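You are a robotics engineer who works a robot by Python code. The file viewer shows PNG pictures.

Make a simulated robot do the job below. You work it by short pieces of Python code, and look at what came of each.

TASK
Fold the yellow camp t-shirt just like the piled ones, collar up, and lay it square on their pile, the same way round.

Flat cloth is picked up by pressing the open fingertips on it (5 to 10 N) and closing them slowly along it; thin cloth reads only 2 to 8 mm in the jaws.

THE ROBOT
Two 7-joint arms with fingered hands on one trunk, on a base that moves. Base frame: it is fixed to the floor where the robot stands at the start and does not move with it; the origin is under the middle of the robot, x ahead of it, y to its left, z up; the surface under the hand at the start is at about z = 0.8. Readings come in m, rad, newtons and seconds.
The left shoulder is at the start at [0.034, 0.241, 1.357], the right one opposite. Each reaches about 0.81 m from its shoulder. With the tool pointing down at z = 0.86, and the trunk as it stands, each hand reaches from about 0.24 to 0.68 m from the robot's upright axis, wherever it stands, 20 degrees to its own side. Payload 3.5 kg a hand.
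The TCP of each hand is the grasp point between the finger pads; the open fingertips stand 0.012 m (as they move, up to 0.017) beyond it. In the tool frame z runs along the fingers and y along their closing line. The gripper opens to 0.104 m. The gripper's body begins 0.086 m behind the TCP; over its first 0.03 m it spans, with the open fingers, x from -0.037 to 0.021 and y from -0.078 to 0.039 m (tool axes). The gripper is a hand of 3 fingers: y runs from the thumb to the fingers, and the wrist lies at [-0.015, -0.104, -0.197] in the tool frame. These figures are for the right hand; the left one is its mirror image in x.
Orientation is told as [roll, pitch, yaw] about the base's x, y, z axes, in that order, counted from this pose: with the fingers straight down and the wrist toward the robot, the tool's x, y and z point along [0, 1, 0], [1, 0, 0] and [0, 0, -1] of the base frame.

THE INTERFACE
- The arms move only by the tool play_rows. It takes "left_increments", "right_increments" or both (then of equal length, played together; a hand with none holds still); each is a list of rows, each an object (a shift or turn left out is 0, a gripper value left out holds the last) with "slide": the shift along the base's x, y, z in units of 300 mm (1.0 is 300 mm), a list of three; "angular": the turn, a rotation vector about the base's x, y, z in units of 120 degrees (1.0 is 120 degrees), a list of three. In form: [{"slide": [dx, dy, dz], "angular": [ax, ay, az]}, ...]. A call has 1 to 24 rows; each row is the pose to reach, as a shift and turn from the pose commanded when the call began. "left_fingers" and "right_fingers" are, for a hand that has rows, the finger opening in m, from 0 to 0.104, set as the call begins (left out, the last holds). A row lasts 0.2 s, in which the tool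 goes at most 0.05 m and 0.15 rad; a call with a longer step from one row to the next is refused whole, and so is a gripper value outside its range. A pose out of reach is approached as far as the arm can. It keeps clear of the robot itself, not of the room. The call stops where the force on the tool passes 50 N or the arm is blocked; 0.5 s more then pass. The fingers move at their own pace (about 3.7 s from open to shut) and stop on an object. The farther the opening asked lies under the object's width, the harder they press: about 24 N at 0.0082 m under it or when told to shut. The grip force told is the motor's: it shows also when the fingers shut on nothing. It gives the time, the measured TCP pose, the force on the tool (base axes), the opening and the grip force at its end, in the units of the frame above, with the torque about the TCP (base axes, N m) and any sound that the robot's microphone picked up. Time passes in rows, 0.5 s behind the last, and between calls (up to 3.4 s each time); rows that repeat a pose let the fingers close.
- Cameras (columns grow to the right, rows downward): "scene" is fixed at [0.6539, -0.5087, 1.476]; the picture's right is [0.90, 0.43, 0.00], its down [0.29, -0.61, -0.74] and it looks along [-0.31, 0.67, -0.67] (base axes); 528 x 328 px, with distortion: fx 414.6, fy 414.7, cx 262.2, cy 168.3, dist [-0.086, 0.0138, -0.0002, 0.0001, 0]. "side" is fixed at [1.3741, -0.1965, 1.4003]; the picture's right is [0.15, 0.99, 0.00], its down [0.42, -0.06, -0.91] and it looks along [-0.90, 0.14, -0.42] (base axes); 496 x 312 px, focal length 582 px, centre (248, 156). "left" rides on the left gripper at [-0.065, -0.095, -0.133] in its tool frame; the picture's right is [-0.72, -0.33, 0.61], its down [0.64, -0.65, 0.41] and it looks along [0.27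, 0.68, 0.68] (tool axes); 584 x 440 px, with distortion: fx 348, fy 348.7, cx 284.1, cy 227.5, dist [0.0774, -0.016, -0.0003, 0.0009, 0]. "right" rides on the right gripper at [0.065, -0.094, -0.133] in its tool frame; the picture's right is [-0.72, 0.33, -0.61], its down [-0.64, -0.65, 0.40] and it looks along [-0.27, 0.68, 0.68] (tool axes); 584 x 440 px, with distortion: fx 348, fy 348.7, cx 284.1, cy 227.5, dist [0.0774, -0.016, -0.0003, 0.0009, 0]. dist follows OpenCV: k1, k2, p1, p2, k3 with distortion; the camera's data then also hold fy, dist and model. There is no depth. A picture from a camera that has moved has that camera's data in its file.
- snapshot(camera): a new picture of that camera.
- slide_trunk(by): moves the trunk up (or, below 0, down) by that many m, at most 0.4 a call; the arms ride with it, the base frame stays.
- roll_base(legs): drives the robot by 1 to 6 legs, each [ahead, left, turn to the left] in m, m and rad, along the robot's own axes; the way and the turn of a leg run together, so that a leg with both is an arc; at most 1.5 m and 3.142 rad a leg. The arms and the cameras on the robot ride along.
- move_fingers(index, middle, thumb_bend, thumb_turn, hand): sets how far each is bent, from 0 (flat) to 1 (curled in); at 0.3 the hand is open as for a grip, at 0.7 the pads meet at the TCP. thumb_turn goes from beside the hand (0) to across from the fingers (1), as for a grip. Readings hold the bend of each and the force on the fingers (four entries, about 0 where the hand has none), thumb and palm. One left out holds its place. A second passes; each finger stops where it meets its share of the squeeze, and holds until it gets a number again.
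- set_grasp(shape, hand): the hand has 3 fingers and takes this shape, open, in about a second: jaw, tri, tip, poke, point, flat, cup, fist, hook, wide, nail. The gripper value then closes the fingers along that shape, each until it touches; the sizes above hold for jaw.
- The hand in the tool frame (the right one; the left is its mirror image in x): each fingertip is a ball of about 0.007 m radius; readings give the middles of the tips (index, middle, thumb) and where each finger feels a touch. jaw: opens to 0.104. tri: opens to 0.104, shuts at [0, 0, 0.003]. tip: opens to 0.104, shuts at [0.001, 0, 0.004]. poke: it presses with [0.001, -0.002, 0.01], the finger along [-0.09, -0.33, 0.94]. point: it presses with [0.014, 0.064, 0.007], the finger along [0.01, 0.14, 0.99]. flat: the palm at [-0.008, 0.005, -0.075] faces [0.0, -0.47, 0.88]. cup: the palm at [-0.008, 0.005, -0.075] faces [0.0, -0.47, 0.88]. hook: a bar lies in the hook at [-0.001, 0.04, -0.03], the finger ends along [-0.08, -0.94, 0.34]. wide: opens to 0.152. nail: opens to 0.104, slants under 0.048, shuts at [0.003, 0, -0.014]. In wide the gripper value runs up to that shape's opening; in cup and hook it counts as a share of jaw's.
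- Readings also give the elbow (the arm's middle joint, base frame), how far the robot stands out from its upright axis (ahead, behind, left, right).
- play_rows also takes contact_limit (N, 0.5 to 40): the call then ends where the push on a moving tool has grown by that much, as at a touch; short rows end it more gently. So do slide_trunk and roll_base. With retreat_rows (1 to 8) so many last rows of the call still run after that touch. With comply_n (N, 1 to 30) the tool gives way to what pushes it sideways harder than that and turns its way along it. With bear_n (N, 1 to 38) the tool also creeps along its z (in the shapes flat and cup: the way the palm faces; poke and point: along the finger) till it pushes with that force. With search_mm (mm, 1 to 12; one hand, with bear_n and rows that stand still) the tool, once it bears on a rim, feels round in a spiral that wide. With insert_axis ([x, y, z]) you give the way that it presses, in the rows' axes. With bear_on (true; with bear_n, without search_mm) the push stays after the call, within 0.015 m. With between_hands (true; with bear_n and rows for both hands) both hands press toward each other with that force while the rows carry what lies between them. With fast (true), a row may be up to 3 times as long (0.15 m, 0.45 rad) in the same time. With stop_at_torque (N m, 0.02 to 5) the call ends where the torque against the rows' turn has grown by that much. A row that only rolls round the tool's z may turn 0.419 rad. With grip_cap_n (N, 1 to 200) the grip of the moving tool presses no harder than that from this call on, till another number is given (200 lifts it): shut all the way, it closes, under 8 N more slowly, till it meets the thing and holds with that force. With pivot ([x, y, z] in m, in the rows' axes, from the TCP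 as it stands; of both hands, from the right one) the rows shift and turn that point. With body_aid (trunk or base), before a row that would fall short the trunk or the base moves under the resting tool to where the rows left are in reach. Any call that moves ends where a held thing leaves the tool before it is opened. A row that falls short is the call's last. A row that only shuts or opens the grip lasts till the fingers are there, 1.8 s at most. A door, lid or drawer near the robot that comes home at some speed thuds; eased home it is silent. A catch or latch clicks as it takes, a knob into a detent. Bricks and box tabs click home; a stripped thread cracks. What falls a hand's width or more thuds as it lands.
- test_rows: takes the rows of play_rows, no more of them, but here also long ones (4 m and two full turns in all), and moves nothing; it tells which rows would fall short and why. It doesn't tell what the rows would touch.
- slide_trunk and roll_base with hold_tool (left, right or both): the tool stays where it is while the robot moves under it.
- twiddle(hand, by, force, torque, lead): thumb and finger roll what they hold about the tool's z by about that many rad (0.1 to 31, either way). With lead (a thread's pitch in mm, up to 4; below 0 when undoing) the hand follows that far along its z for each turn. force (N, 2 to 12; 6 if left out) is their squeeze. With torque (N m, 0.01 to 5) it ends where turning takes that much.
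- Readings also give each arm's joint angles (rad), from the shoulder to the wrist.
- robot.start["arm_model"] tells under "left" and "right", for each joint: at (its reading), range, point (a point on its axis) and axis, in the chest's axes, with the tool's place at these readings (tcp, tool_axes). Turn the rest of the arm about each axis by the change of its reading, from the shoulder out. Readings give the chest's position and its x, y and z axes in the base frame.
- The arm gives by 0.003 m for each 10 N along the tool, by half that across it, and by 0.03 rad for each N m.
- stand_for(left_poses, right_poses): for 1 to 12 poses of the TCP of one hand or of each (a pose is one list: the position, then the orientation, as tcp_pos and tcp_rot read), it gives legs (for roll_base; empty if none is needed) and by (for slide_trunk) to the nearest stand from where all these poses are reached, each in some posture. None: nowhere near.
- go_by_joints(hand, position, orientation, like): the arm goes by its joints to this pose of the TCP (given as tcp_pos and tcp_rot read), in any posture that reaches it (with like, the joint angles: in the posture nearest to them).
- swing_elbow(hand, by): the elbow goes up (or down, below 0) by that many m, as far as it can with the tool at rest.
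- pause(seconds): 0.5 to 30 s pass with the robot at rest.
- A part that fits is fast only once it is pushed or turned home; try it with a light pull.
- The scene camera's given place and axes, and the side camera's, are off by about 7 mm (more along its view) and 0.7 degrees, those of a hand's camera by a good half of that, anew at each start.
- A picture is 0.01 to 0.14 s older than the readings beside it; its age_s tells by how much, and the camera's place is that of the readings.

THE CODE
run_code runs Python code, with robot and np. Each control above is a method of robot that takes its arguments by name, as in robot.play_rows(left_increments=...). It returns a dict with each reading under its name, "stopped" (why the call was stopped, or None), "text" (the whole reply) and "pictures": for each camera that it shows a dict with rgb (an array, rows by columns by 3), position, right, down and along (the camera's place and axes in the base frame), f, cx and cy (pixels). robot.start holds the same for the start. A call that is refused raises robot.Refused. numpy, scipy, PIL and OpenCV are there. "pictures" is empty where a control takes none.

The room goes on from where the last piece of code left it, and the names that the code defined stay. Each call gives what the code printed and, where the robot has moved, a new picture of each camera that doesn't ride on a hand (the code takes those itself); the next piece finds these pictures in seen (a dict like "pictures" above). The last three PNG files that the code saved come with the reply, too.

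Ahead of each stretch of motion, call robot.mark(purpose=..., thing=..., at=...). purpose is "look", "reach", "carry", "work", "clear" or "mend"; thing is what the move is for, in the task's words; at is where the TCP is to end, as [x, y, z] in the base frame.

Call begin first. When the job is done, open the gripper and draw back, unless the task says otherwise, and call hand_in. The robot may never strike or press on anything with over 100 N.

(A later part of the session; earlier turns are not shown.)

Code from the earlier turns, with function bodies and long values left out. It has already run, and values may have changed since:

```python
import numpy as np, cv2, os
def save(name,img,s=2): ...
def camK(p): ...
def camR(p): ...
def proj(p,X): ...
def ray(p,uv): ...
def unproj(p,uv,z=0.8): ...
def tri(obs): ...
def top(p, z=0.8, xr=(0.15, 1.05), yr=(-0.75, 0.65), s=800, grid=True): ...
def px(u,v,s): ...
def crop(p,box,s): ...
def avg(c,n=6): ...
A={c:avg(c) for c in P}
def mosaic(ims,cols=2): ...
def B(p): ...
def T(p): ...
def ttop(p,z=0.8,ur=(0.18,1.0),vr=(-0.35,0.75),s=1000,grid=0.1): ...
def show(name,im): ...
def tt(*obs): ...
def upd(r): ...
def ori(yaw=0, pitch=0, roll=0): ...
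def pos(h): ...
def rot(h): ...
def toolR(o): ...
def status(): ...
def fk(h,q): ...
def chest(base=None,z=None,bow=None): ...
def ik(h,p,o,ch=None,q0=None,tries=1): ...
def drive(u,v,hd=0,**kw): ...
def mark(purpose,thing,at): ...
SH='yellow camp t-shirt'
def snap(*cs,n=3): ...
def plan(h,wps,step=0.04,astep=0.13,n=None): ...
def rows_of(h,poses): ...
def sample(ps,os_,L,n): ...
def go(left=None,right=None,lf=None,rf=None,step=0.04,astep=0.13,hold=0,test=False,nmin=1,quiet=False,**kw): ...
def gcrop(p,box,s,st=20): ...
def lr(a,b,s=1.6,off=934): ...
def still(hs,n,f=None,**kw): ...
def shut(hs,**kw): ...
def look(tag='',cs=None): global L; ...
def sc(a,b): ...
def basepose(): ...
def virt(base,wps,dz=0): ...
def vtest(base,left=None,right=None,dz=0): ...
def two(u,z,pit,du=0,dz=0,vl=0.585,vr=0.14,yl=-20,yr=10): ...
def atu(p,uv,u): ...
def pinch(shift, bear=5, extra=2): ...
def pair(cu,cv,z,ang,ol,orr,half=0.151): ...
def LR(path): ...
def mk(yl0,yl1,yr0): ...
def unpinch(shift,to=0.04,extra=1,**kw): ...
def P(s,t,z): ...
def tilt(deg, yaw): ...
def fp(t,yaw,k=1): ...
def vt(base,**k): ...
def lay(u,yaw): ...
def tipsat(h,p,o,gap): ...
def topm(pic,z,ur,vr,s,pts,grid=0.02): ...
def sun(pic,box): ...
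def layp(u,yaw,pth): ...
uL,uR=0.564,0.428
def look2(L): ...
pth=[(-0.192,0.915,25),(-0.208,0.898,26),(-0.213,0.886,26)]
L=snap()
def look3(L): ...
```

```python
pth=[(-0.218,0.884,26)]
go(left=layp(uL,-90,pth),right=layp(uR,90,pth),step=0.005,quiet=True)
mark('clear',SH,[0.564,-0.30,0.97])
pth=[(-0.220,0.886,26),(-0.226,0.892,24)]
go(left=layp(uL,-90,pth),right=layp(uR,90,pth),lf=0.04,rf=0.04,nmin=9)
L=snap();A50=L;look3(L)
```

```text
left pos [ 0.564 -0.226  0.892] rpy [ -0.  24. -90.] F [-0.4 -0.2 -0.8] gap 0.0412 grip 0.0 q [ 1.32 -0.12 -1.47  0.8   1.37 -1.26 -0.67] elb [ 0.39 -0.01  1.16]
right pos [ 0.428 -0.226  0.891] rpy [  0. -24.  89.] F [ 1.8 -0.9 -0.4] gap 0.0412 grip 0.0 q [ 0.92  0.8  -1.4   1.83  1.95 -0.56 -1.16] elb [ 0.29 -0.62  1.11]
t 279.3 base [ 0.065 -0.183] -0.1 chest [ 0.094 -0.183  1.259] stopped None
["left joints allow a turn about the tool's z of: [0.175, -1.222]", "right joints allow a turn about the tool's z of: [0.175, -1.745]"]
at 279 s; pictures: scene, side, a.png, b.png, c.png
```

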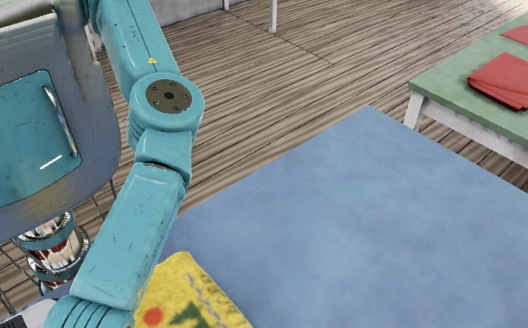

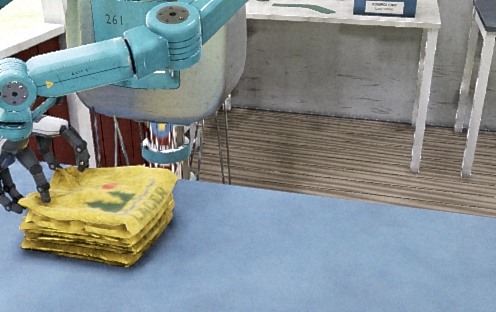

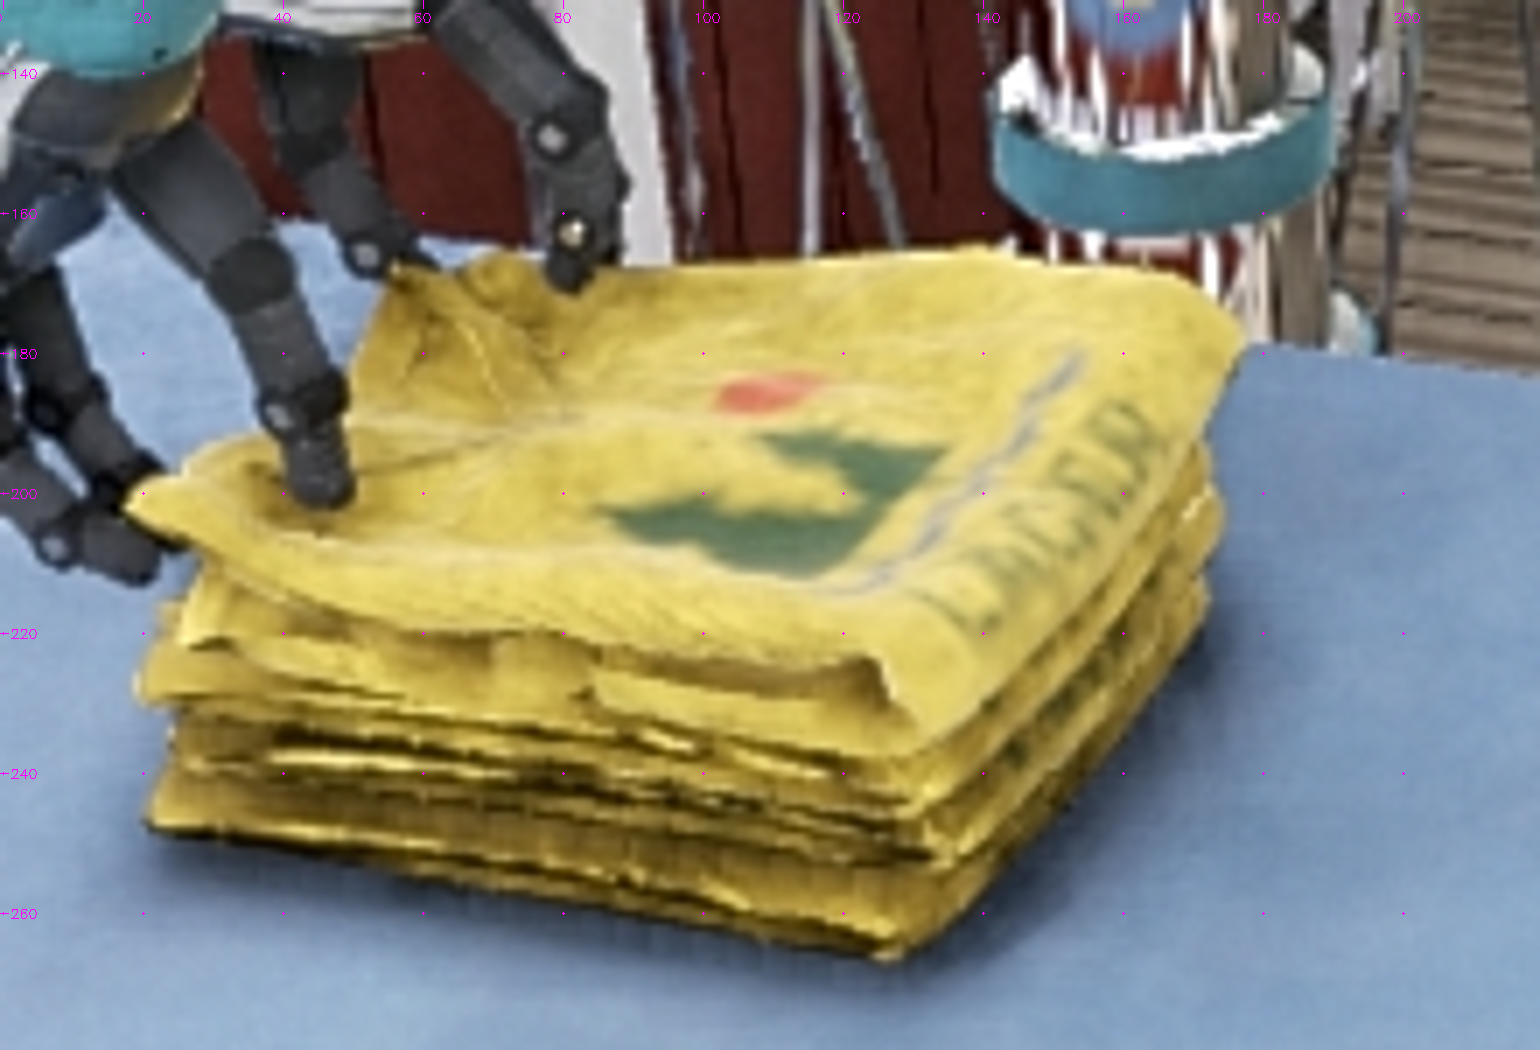

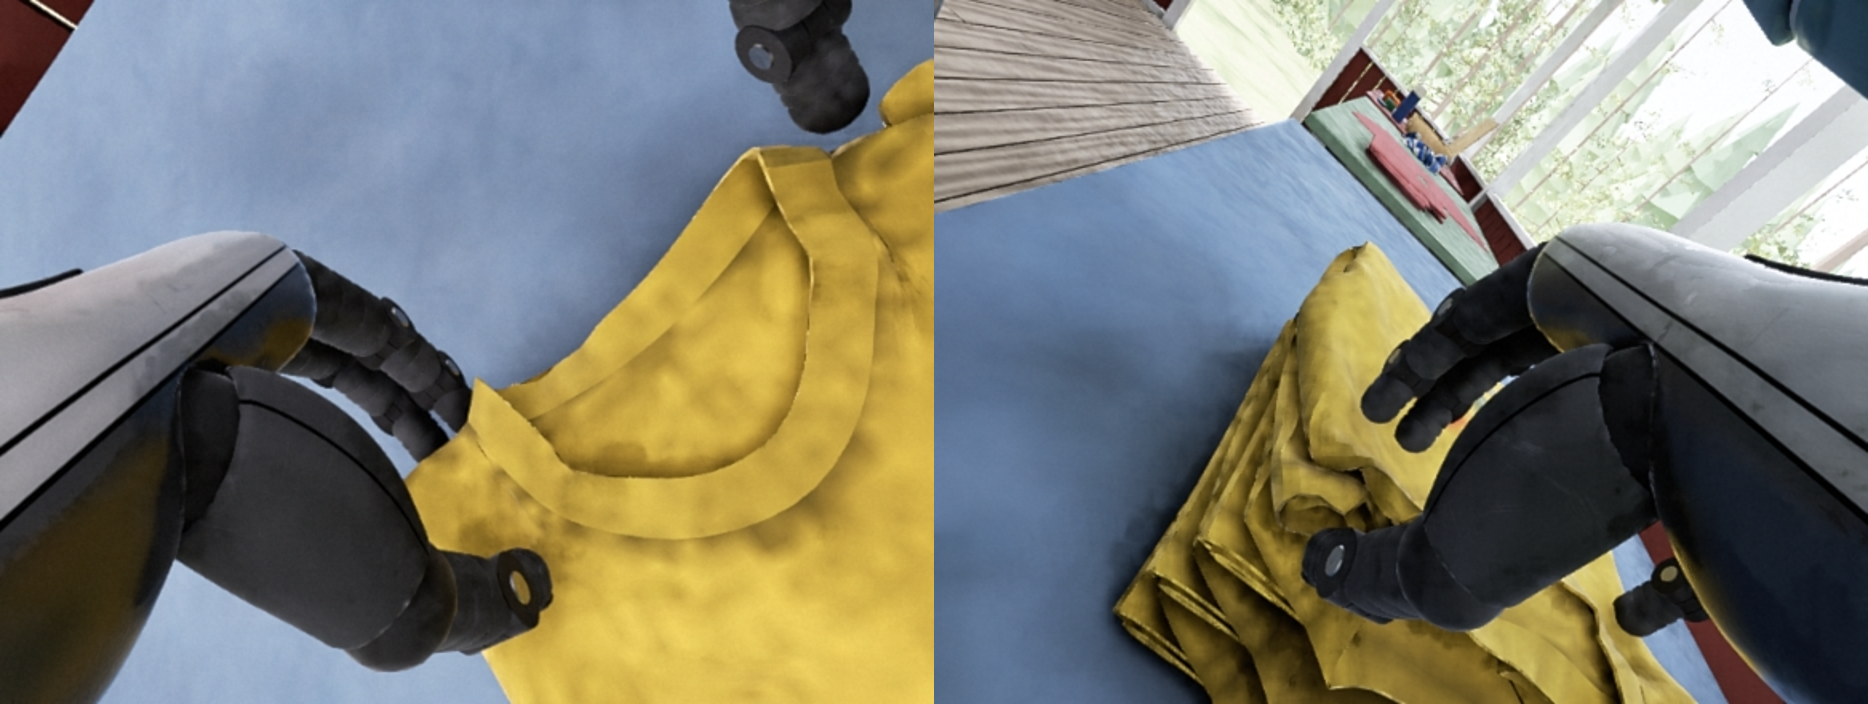

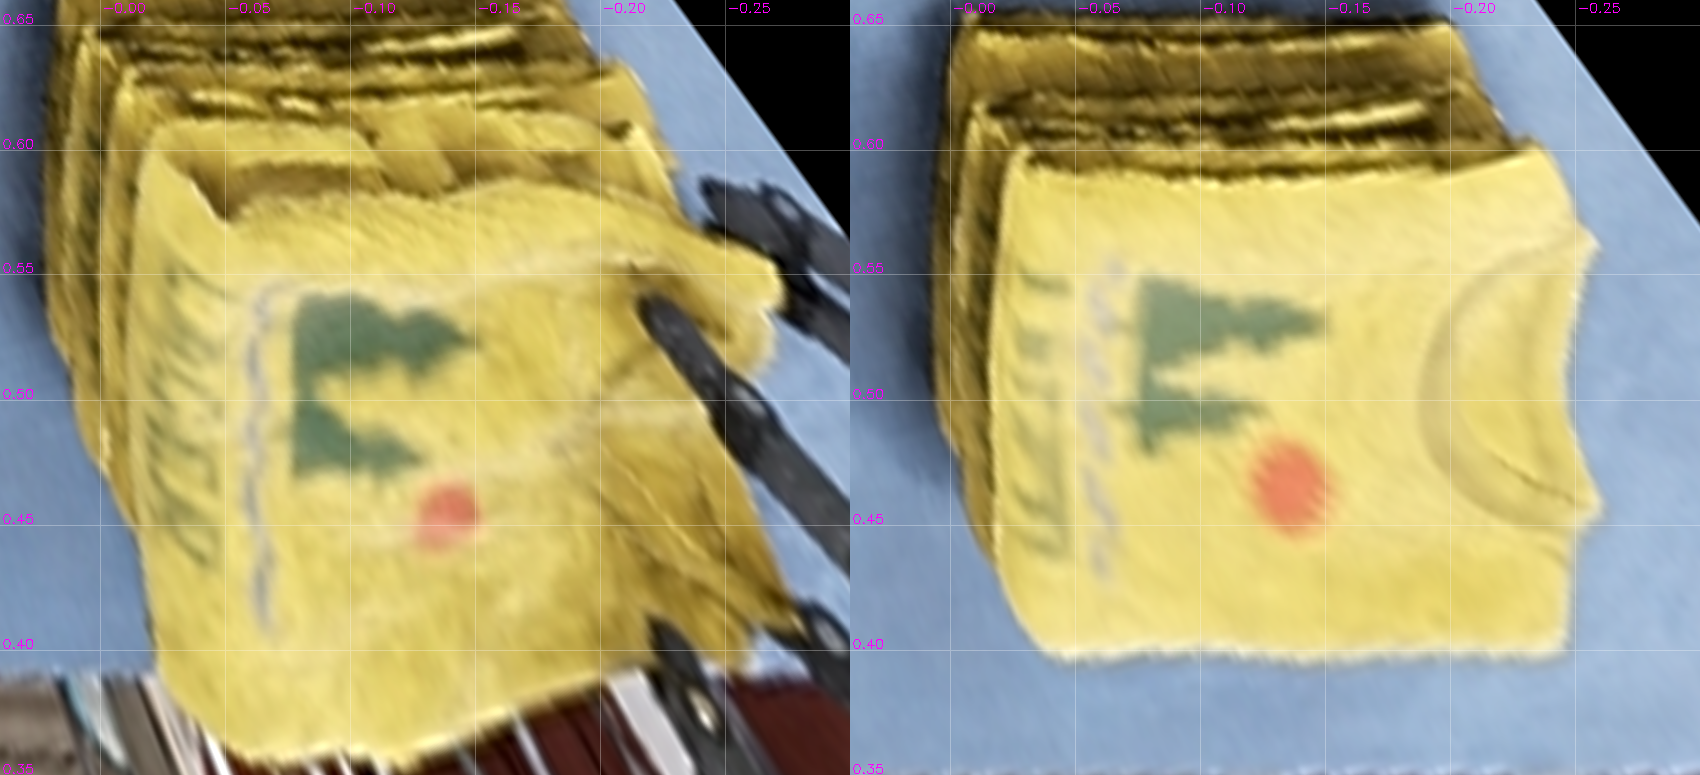

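```python
mark('clear',SH,[0.52,0.03,1.07])
pth=[(-0.246,0.896,24),(-0.256,0.915,22),(-0.256,0.95,16)]
wl=layp(uL,-90,pth);wr=layp(uR,90,pth)
wl2=[(np.array([0.555,-0.16,1.03]),ori(-88)),(np.array([0.52,0.03,1.07]),ori(-80))]
wr2=[(np.array([0.42,-0.32,1.01]),ori(75)),(np.array([0.40,-0.44,1.05]),ori(55))]
r=go(left=wl+wl2,right=wr+wr2,step=0.03,test=True)
go(left=wl,right=wr,step=0.012,quiet=True)
go(left=wl2,right=wr2,step=0.04)
L=snap();A51=L;look3(L)
```

```text
every row is in reach
left fingertips at the last pose, as now bent (base frame): [[0.476, -0.207, 1.066], [0.492, -0.211, 1.066], [0.495, -0.155, 1.067]]
right fingertips at the last pose, as now bent (base frame): [[0.209, -0.544, 1.046], [0.218, -0.558, 1.046], [0.165, -0.578, 1.047]]
left pos [0.52  0.029 1.07 ] rpy [  0.   0. -80.] F [-0.3 -0.  -0.7] gap 0.0412 grip 0.1 q [ 1.35  1.   -1.11  1.78  1.84 -1.28 -0.68] elb [0.29 0.3  1.21]
right pos [ 0.4   -0.439  1.05 ] rpy [-0. -0. 55.] F [ 0.2 -0.2  0.6] gap 0.0412 grip 0.0 q [ 1.44  1.55 -1.39  2.41  1.62 -0.9  -0.14] elb [ 0.15 -0.73  1.25]
t 283.8 base [ 0.065 -0.183] -0.1 chest [ 0.094 -0.183  1.258] stopped None
["left joints allow a turn about the tool's z of: [2.443, -3.316]", "right joints allow a turn about the tool's z of: [0.175, -3.491]"]
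at 284 s; pictures: scene, side, a.png, b.png, c.png
```

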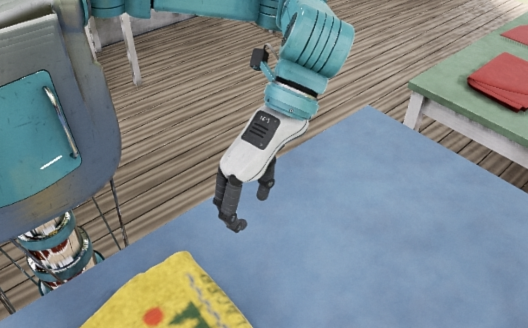

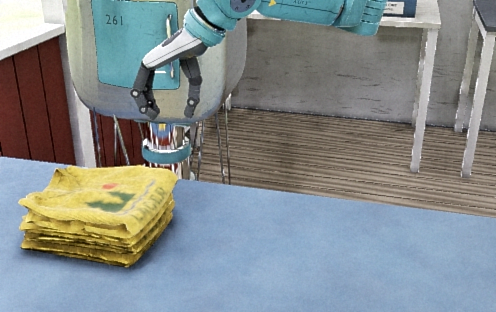

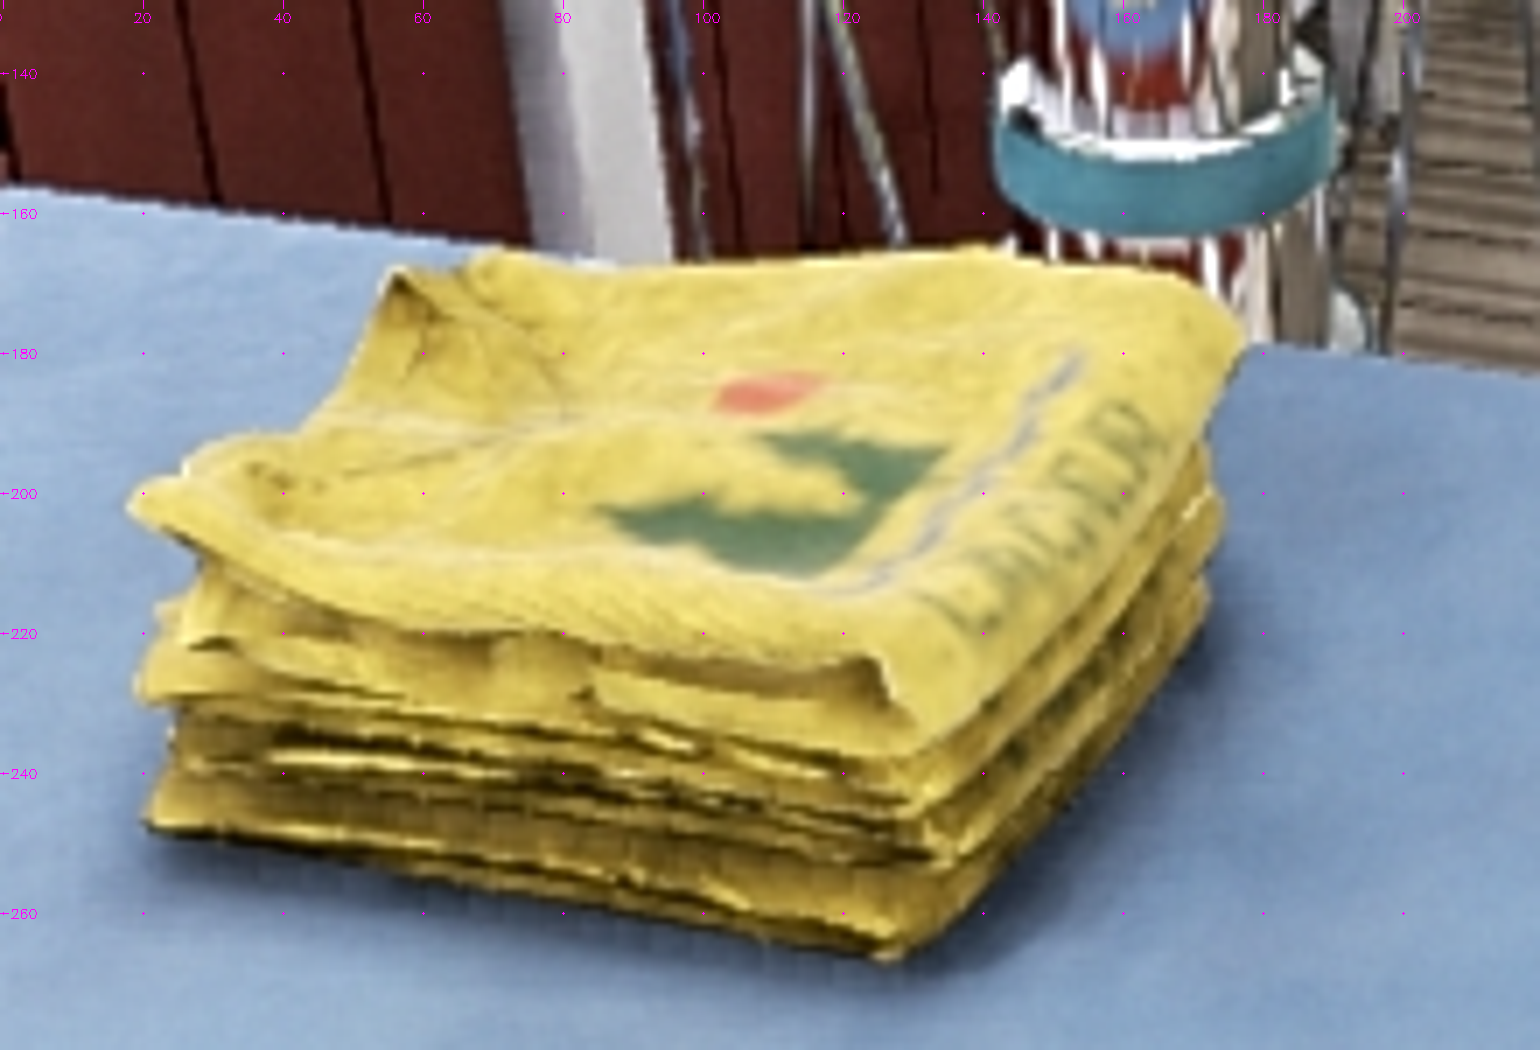

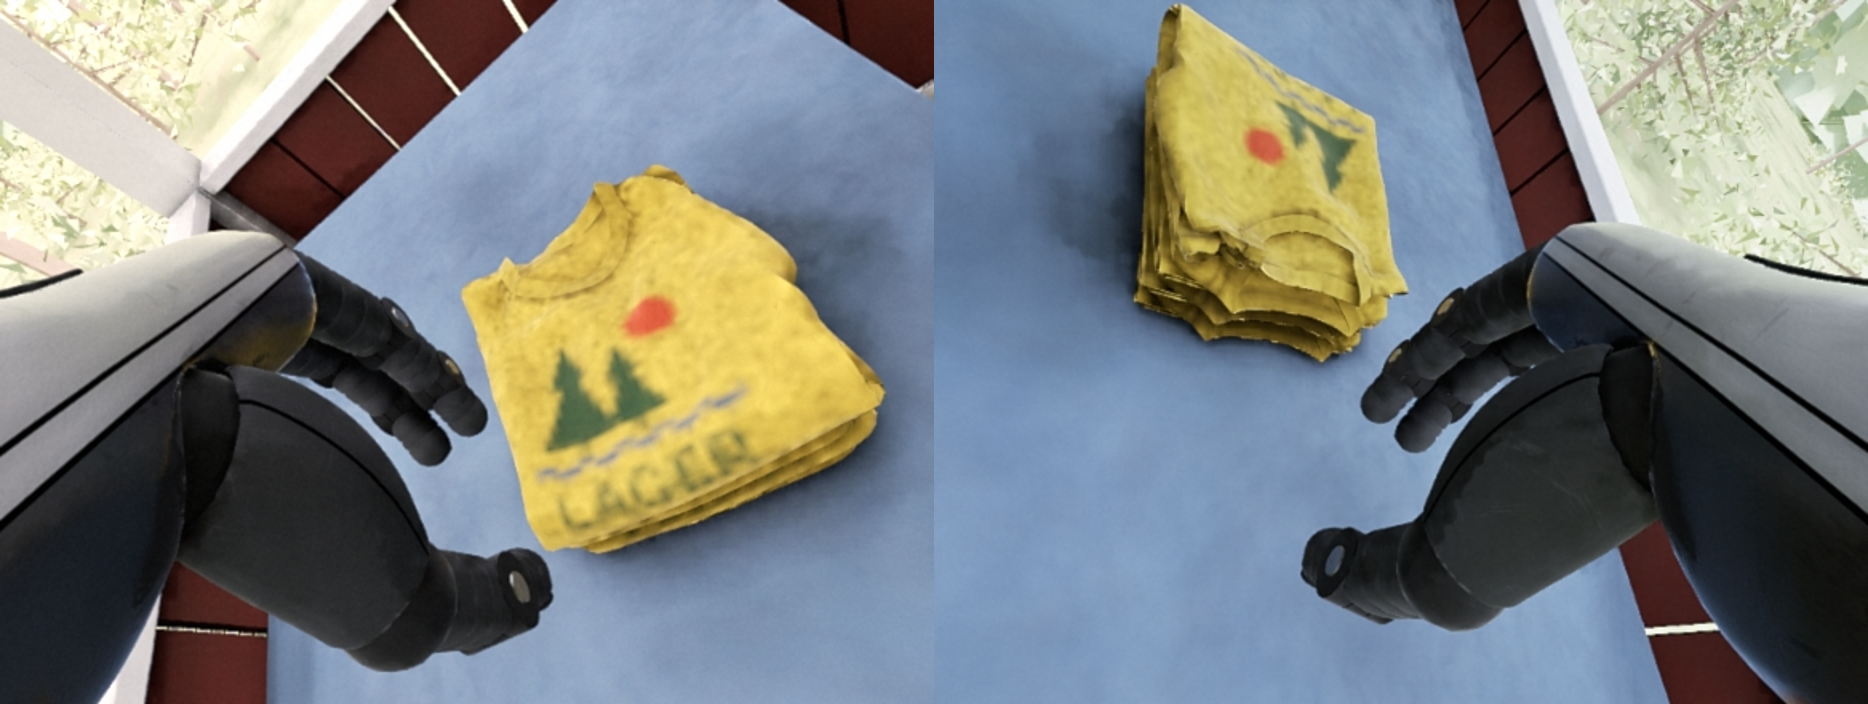

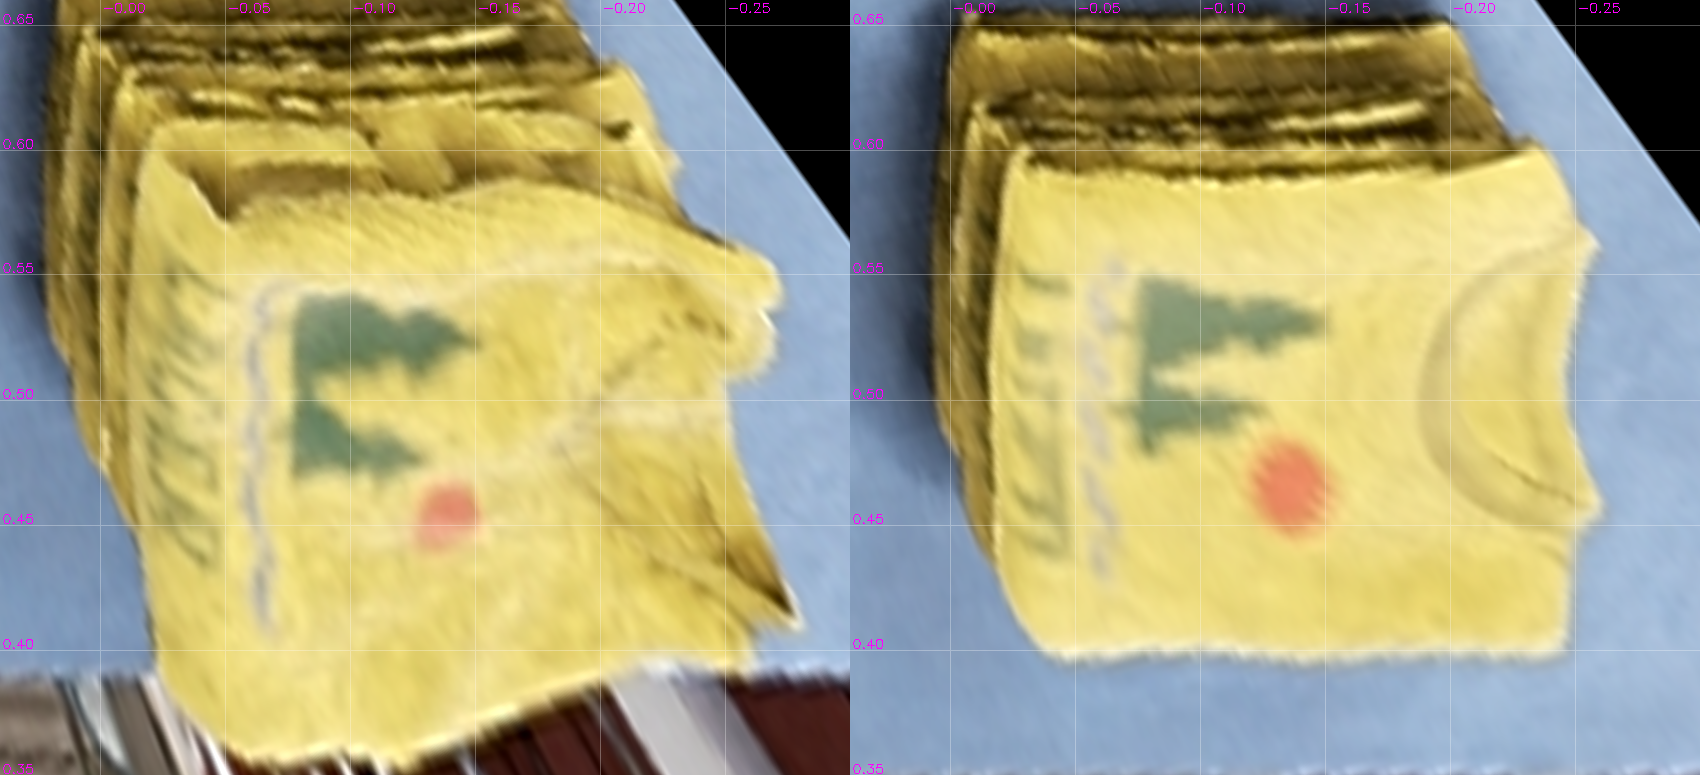

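```python
show('a.png',gcrop(L['left'],(275,85,570,360),4.2,20))
show('b.png',gcrop(L['right'],(105,0,315,240),5,20))
show('c.png',mosaic([ttop(L['left'],0.888,(0.36,0.64),(-0.29,0.03),2700,0.05),ttop(L['right'],0.888,(0.36,0.64),(-0.29,0.03),2700,0.05)]))
```

```text
at 284 s; pictures: a.png, b.png, c.png
```

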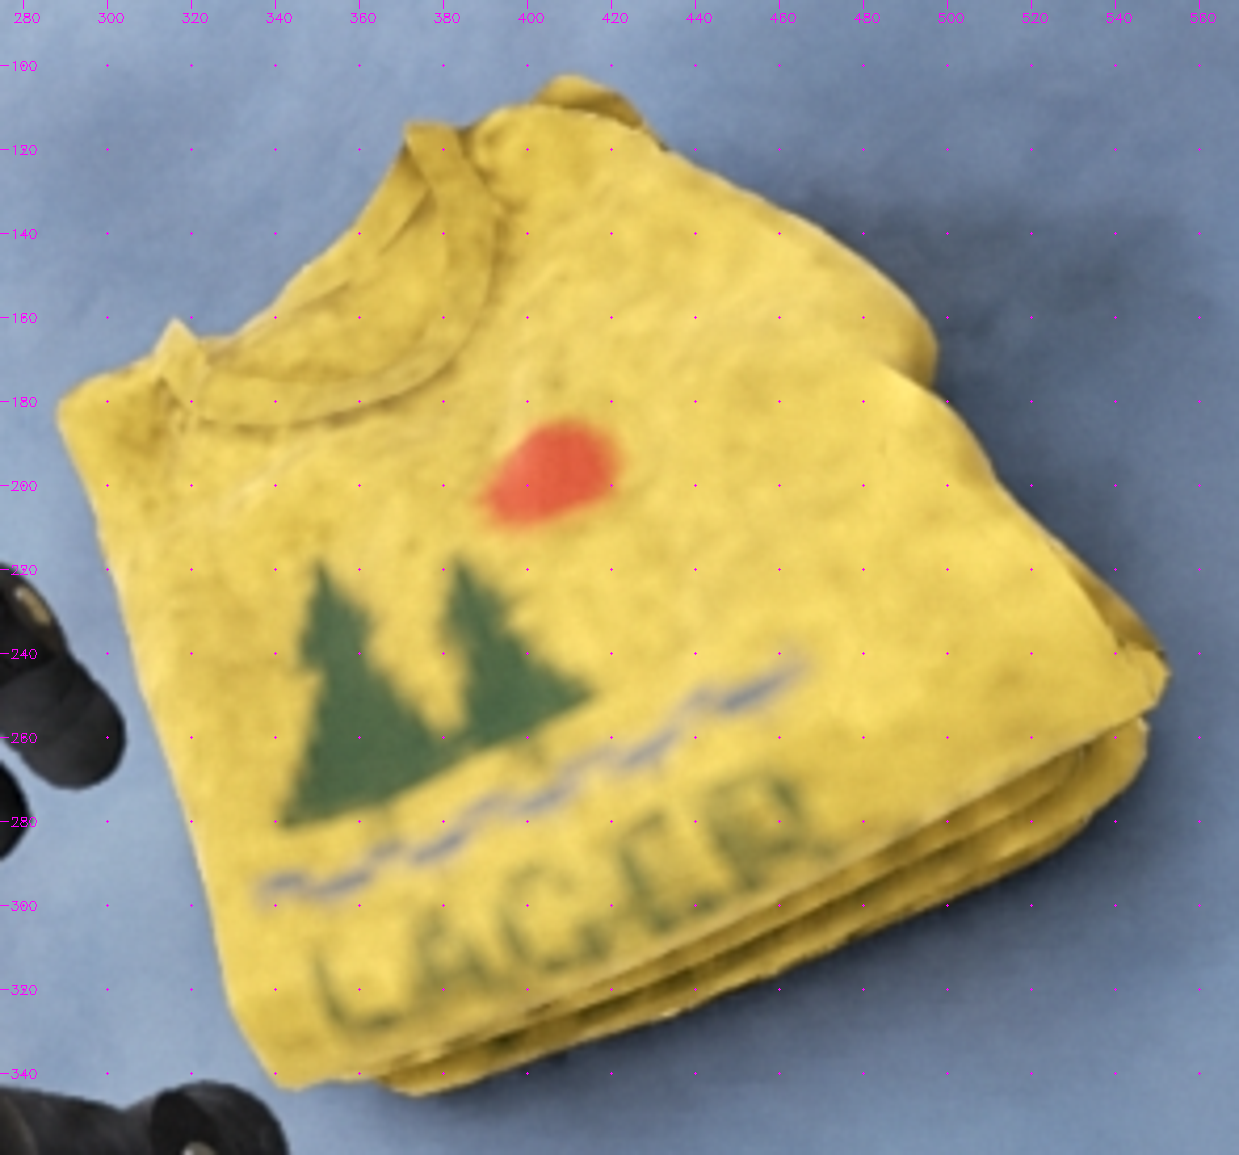

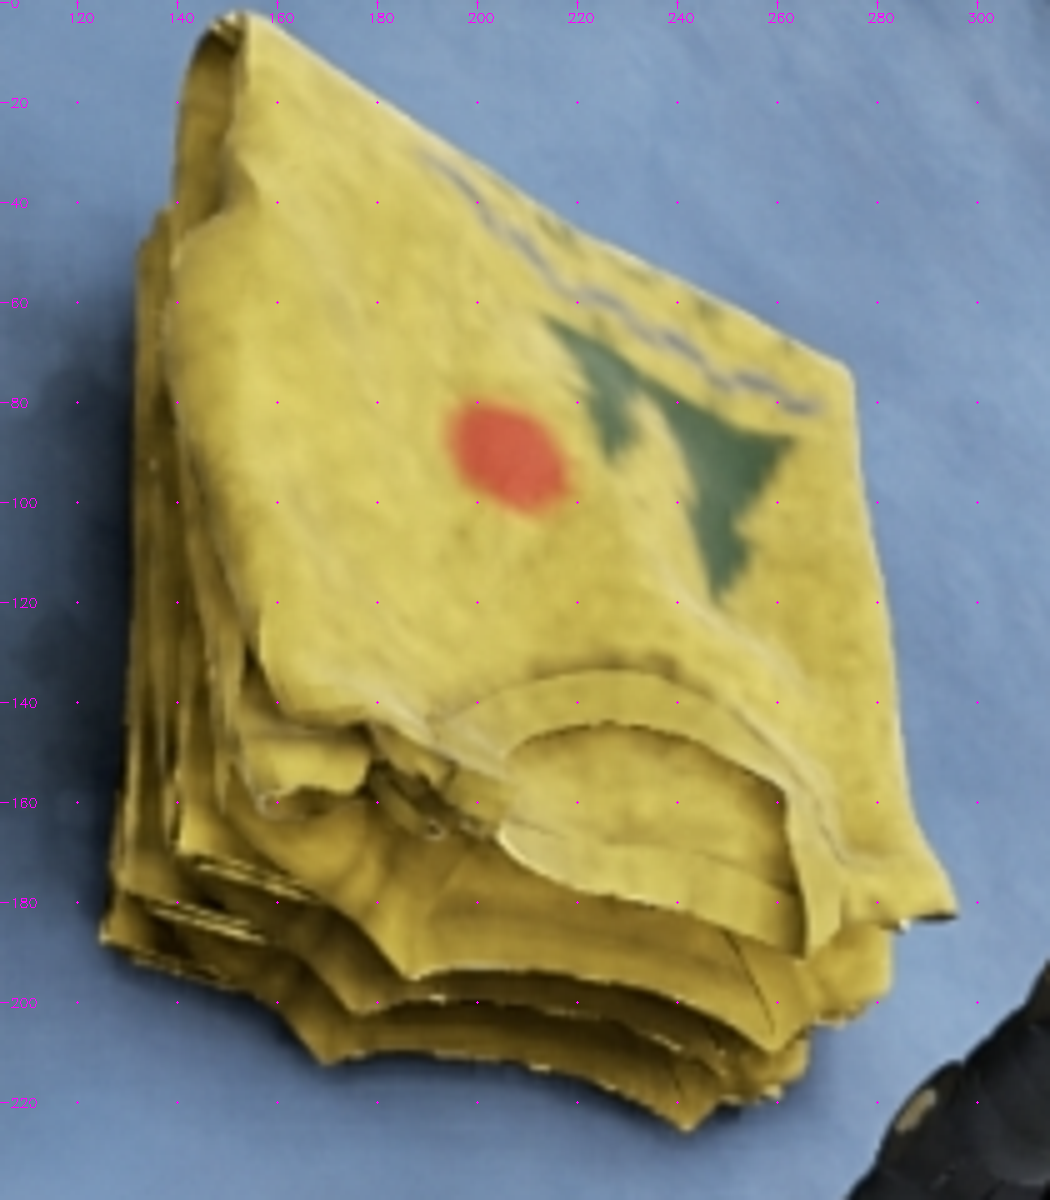

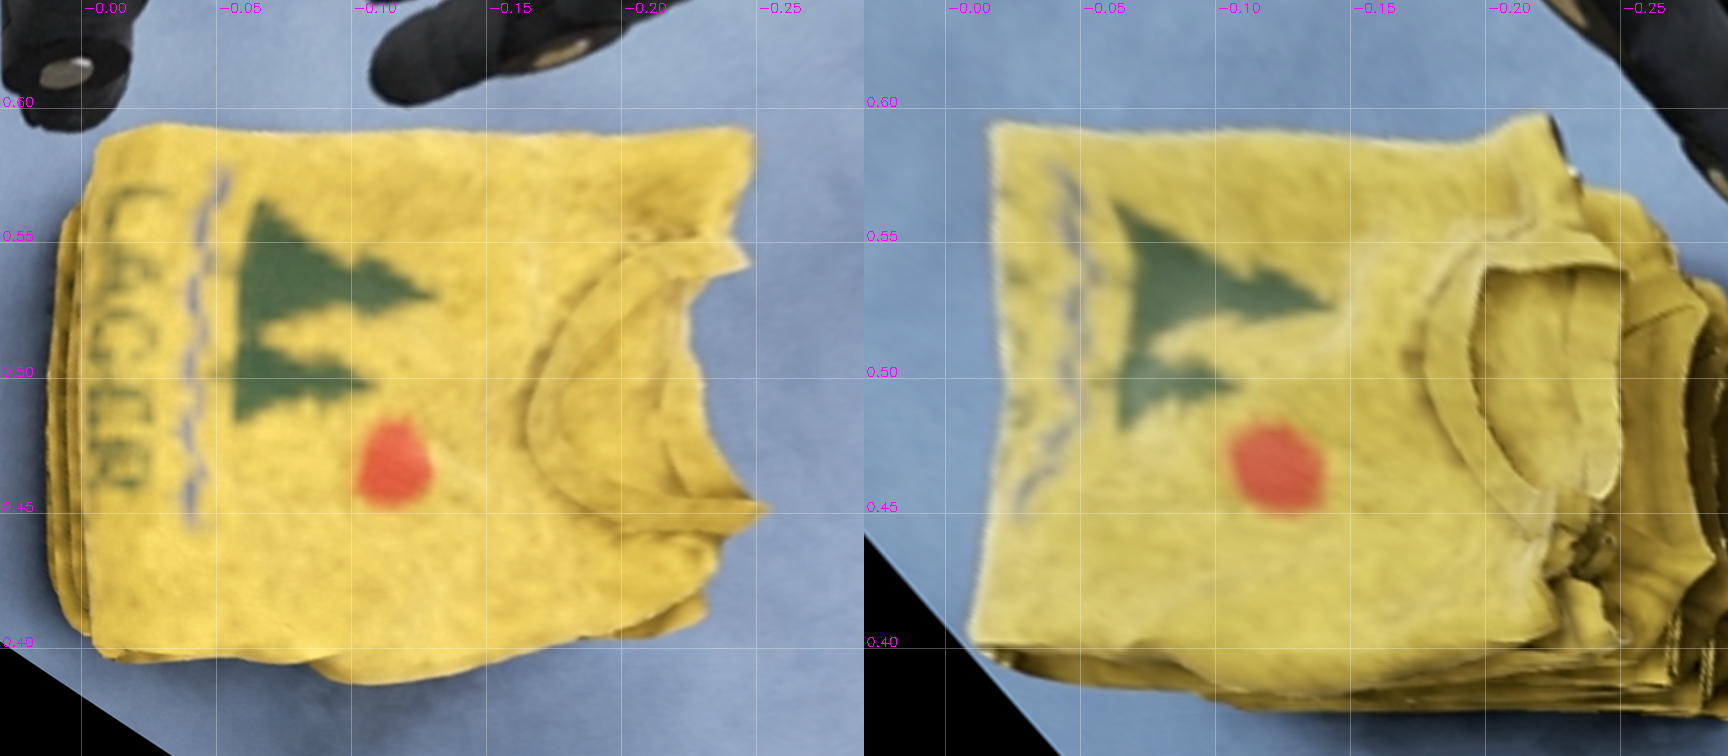

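```python
for nm,l,r_ in [('sun',(405,197),(206,90)),('tree1 base far',(341,281),(263,87)),('tree2 base near',(417,250),(213,63)),('tree1 tip',(351,218),(248,120)),('tree2 tip',(384,216),(227,93)),('wave near',(465,243),(190,31)),('wave far',(337,298),(268,81)),('collar tip far',(316,160),(266,191)),('collar tip near',(372,114),(205,165)),('far shoulder',(289,181),(296,182)),('near fold corner',(543,238),(153,3)),('near edge notch',(483,170),(156,38))]:
    p,e=tt((L['left'],l),(L['right'],r_));print(nm,p,e)
# pile before/after in the side picture
d=np.abs(L['side']['rgb'].astype(int)-A['side']['rgb'].astype(int)).max(2)
show('a.png',mosaic([crop(A['side'],(0,150,200,280),4.5),crop(L['side'],(0,150,200,280),4.5)]))
```

```text
sun [ 0.467 -0.119  0.885] [0. 0.]
tree1 base far [ 0.564 -0.065  0.89 ] [0.001 0.001]
tree2 base near [ 0.483 -0.059  0.883] [0. 0.]
tree1 tip [ 0.531 -0.136  0.882] [0.001 0.001]
tree2 tip [ 0.496 -0.11   0.888] [0.001 0.001]
wave near [ 0.445 -0.038  0.895] [0. 0.]
wave far [ 0.574 -0.049  0.892] [0.001 0.001]
collar tip far [ 0.542 -0.251  0.886] [0. 0.]
collar tip near [ 0.452 -0.246  0.896] [0.001 0.001]
far shoulder [ 0.585 -0.233  0.9  ] [0. 0.]
near fold corner [ 0.399 -0.016  0.89 ] [0.001 0.001]
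near edge notch [ 0.399 -0.089  0.899] [0.001 0.001]
at 284 s; pictures: a.png
```

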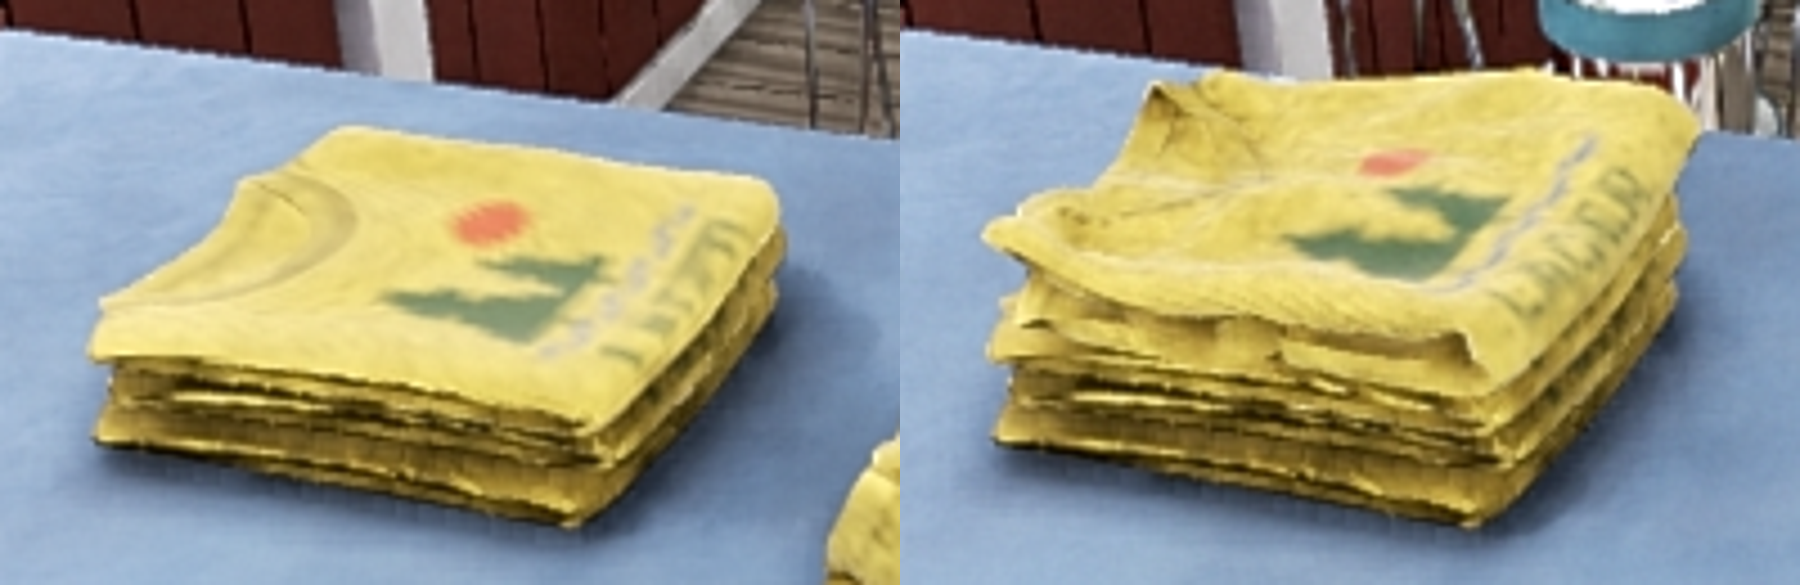

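Request:
hand_in()

```text
Handed in.
```

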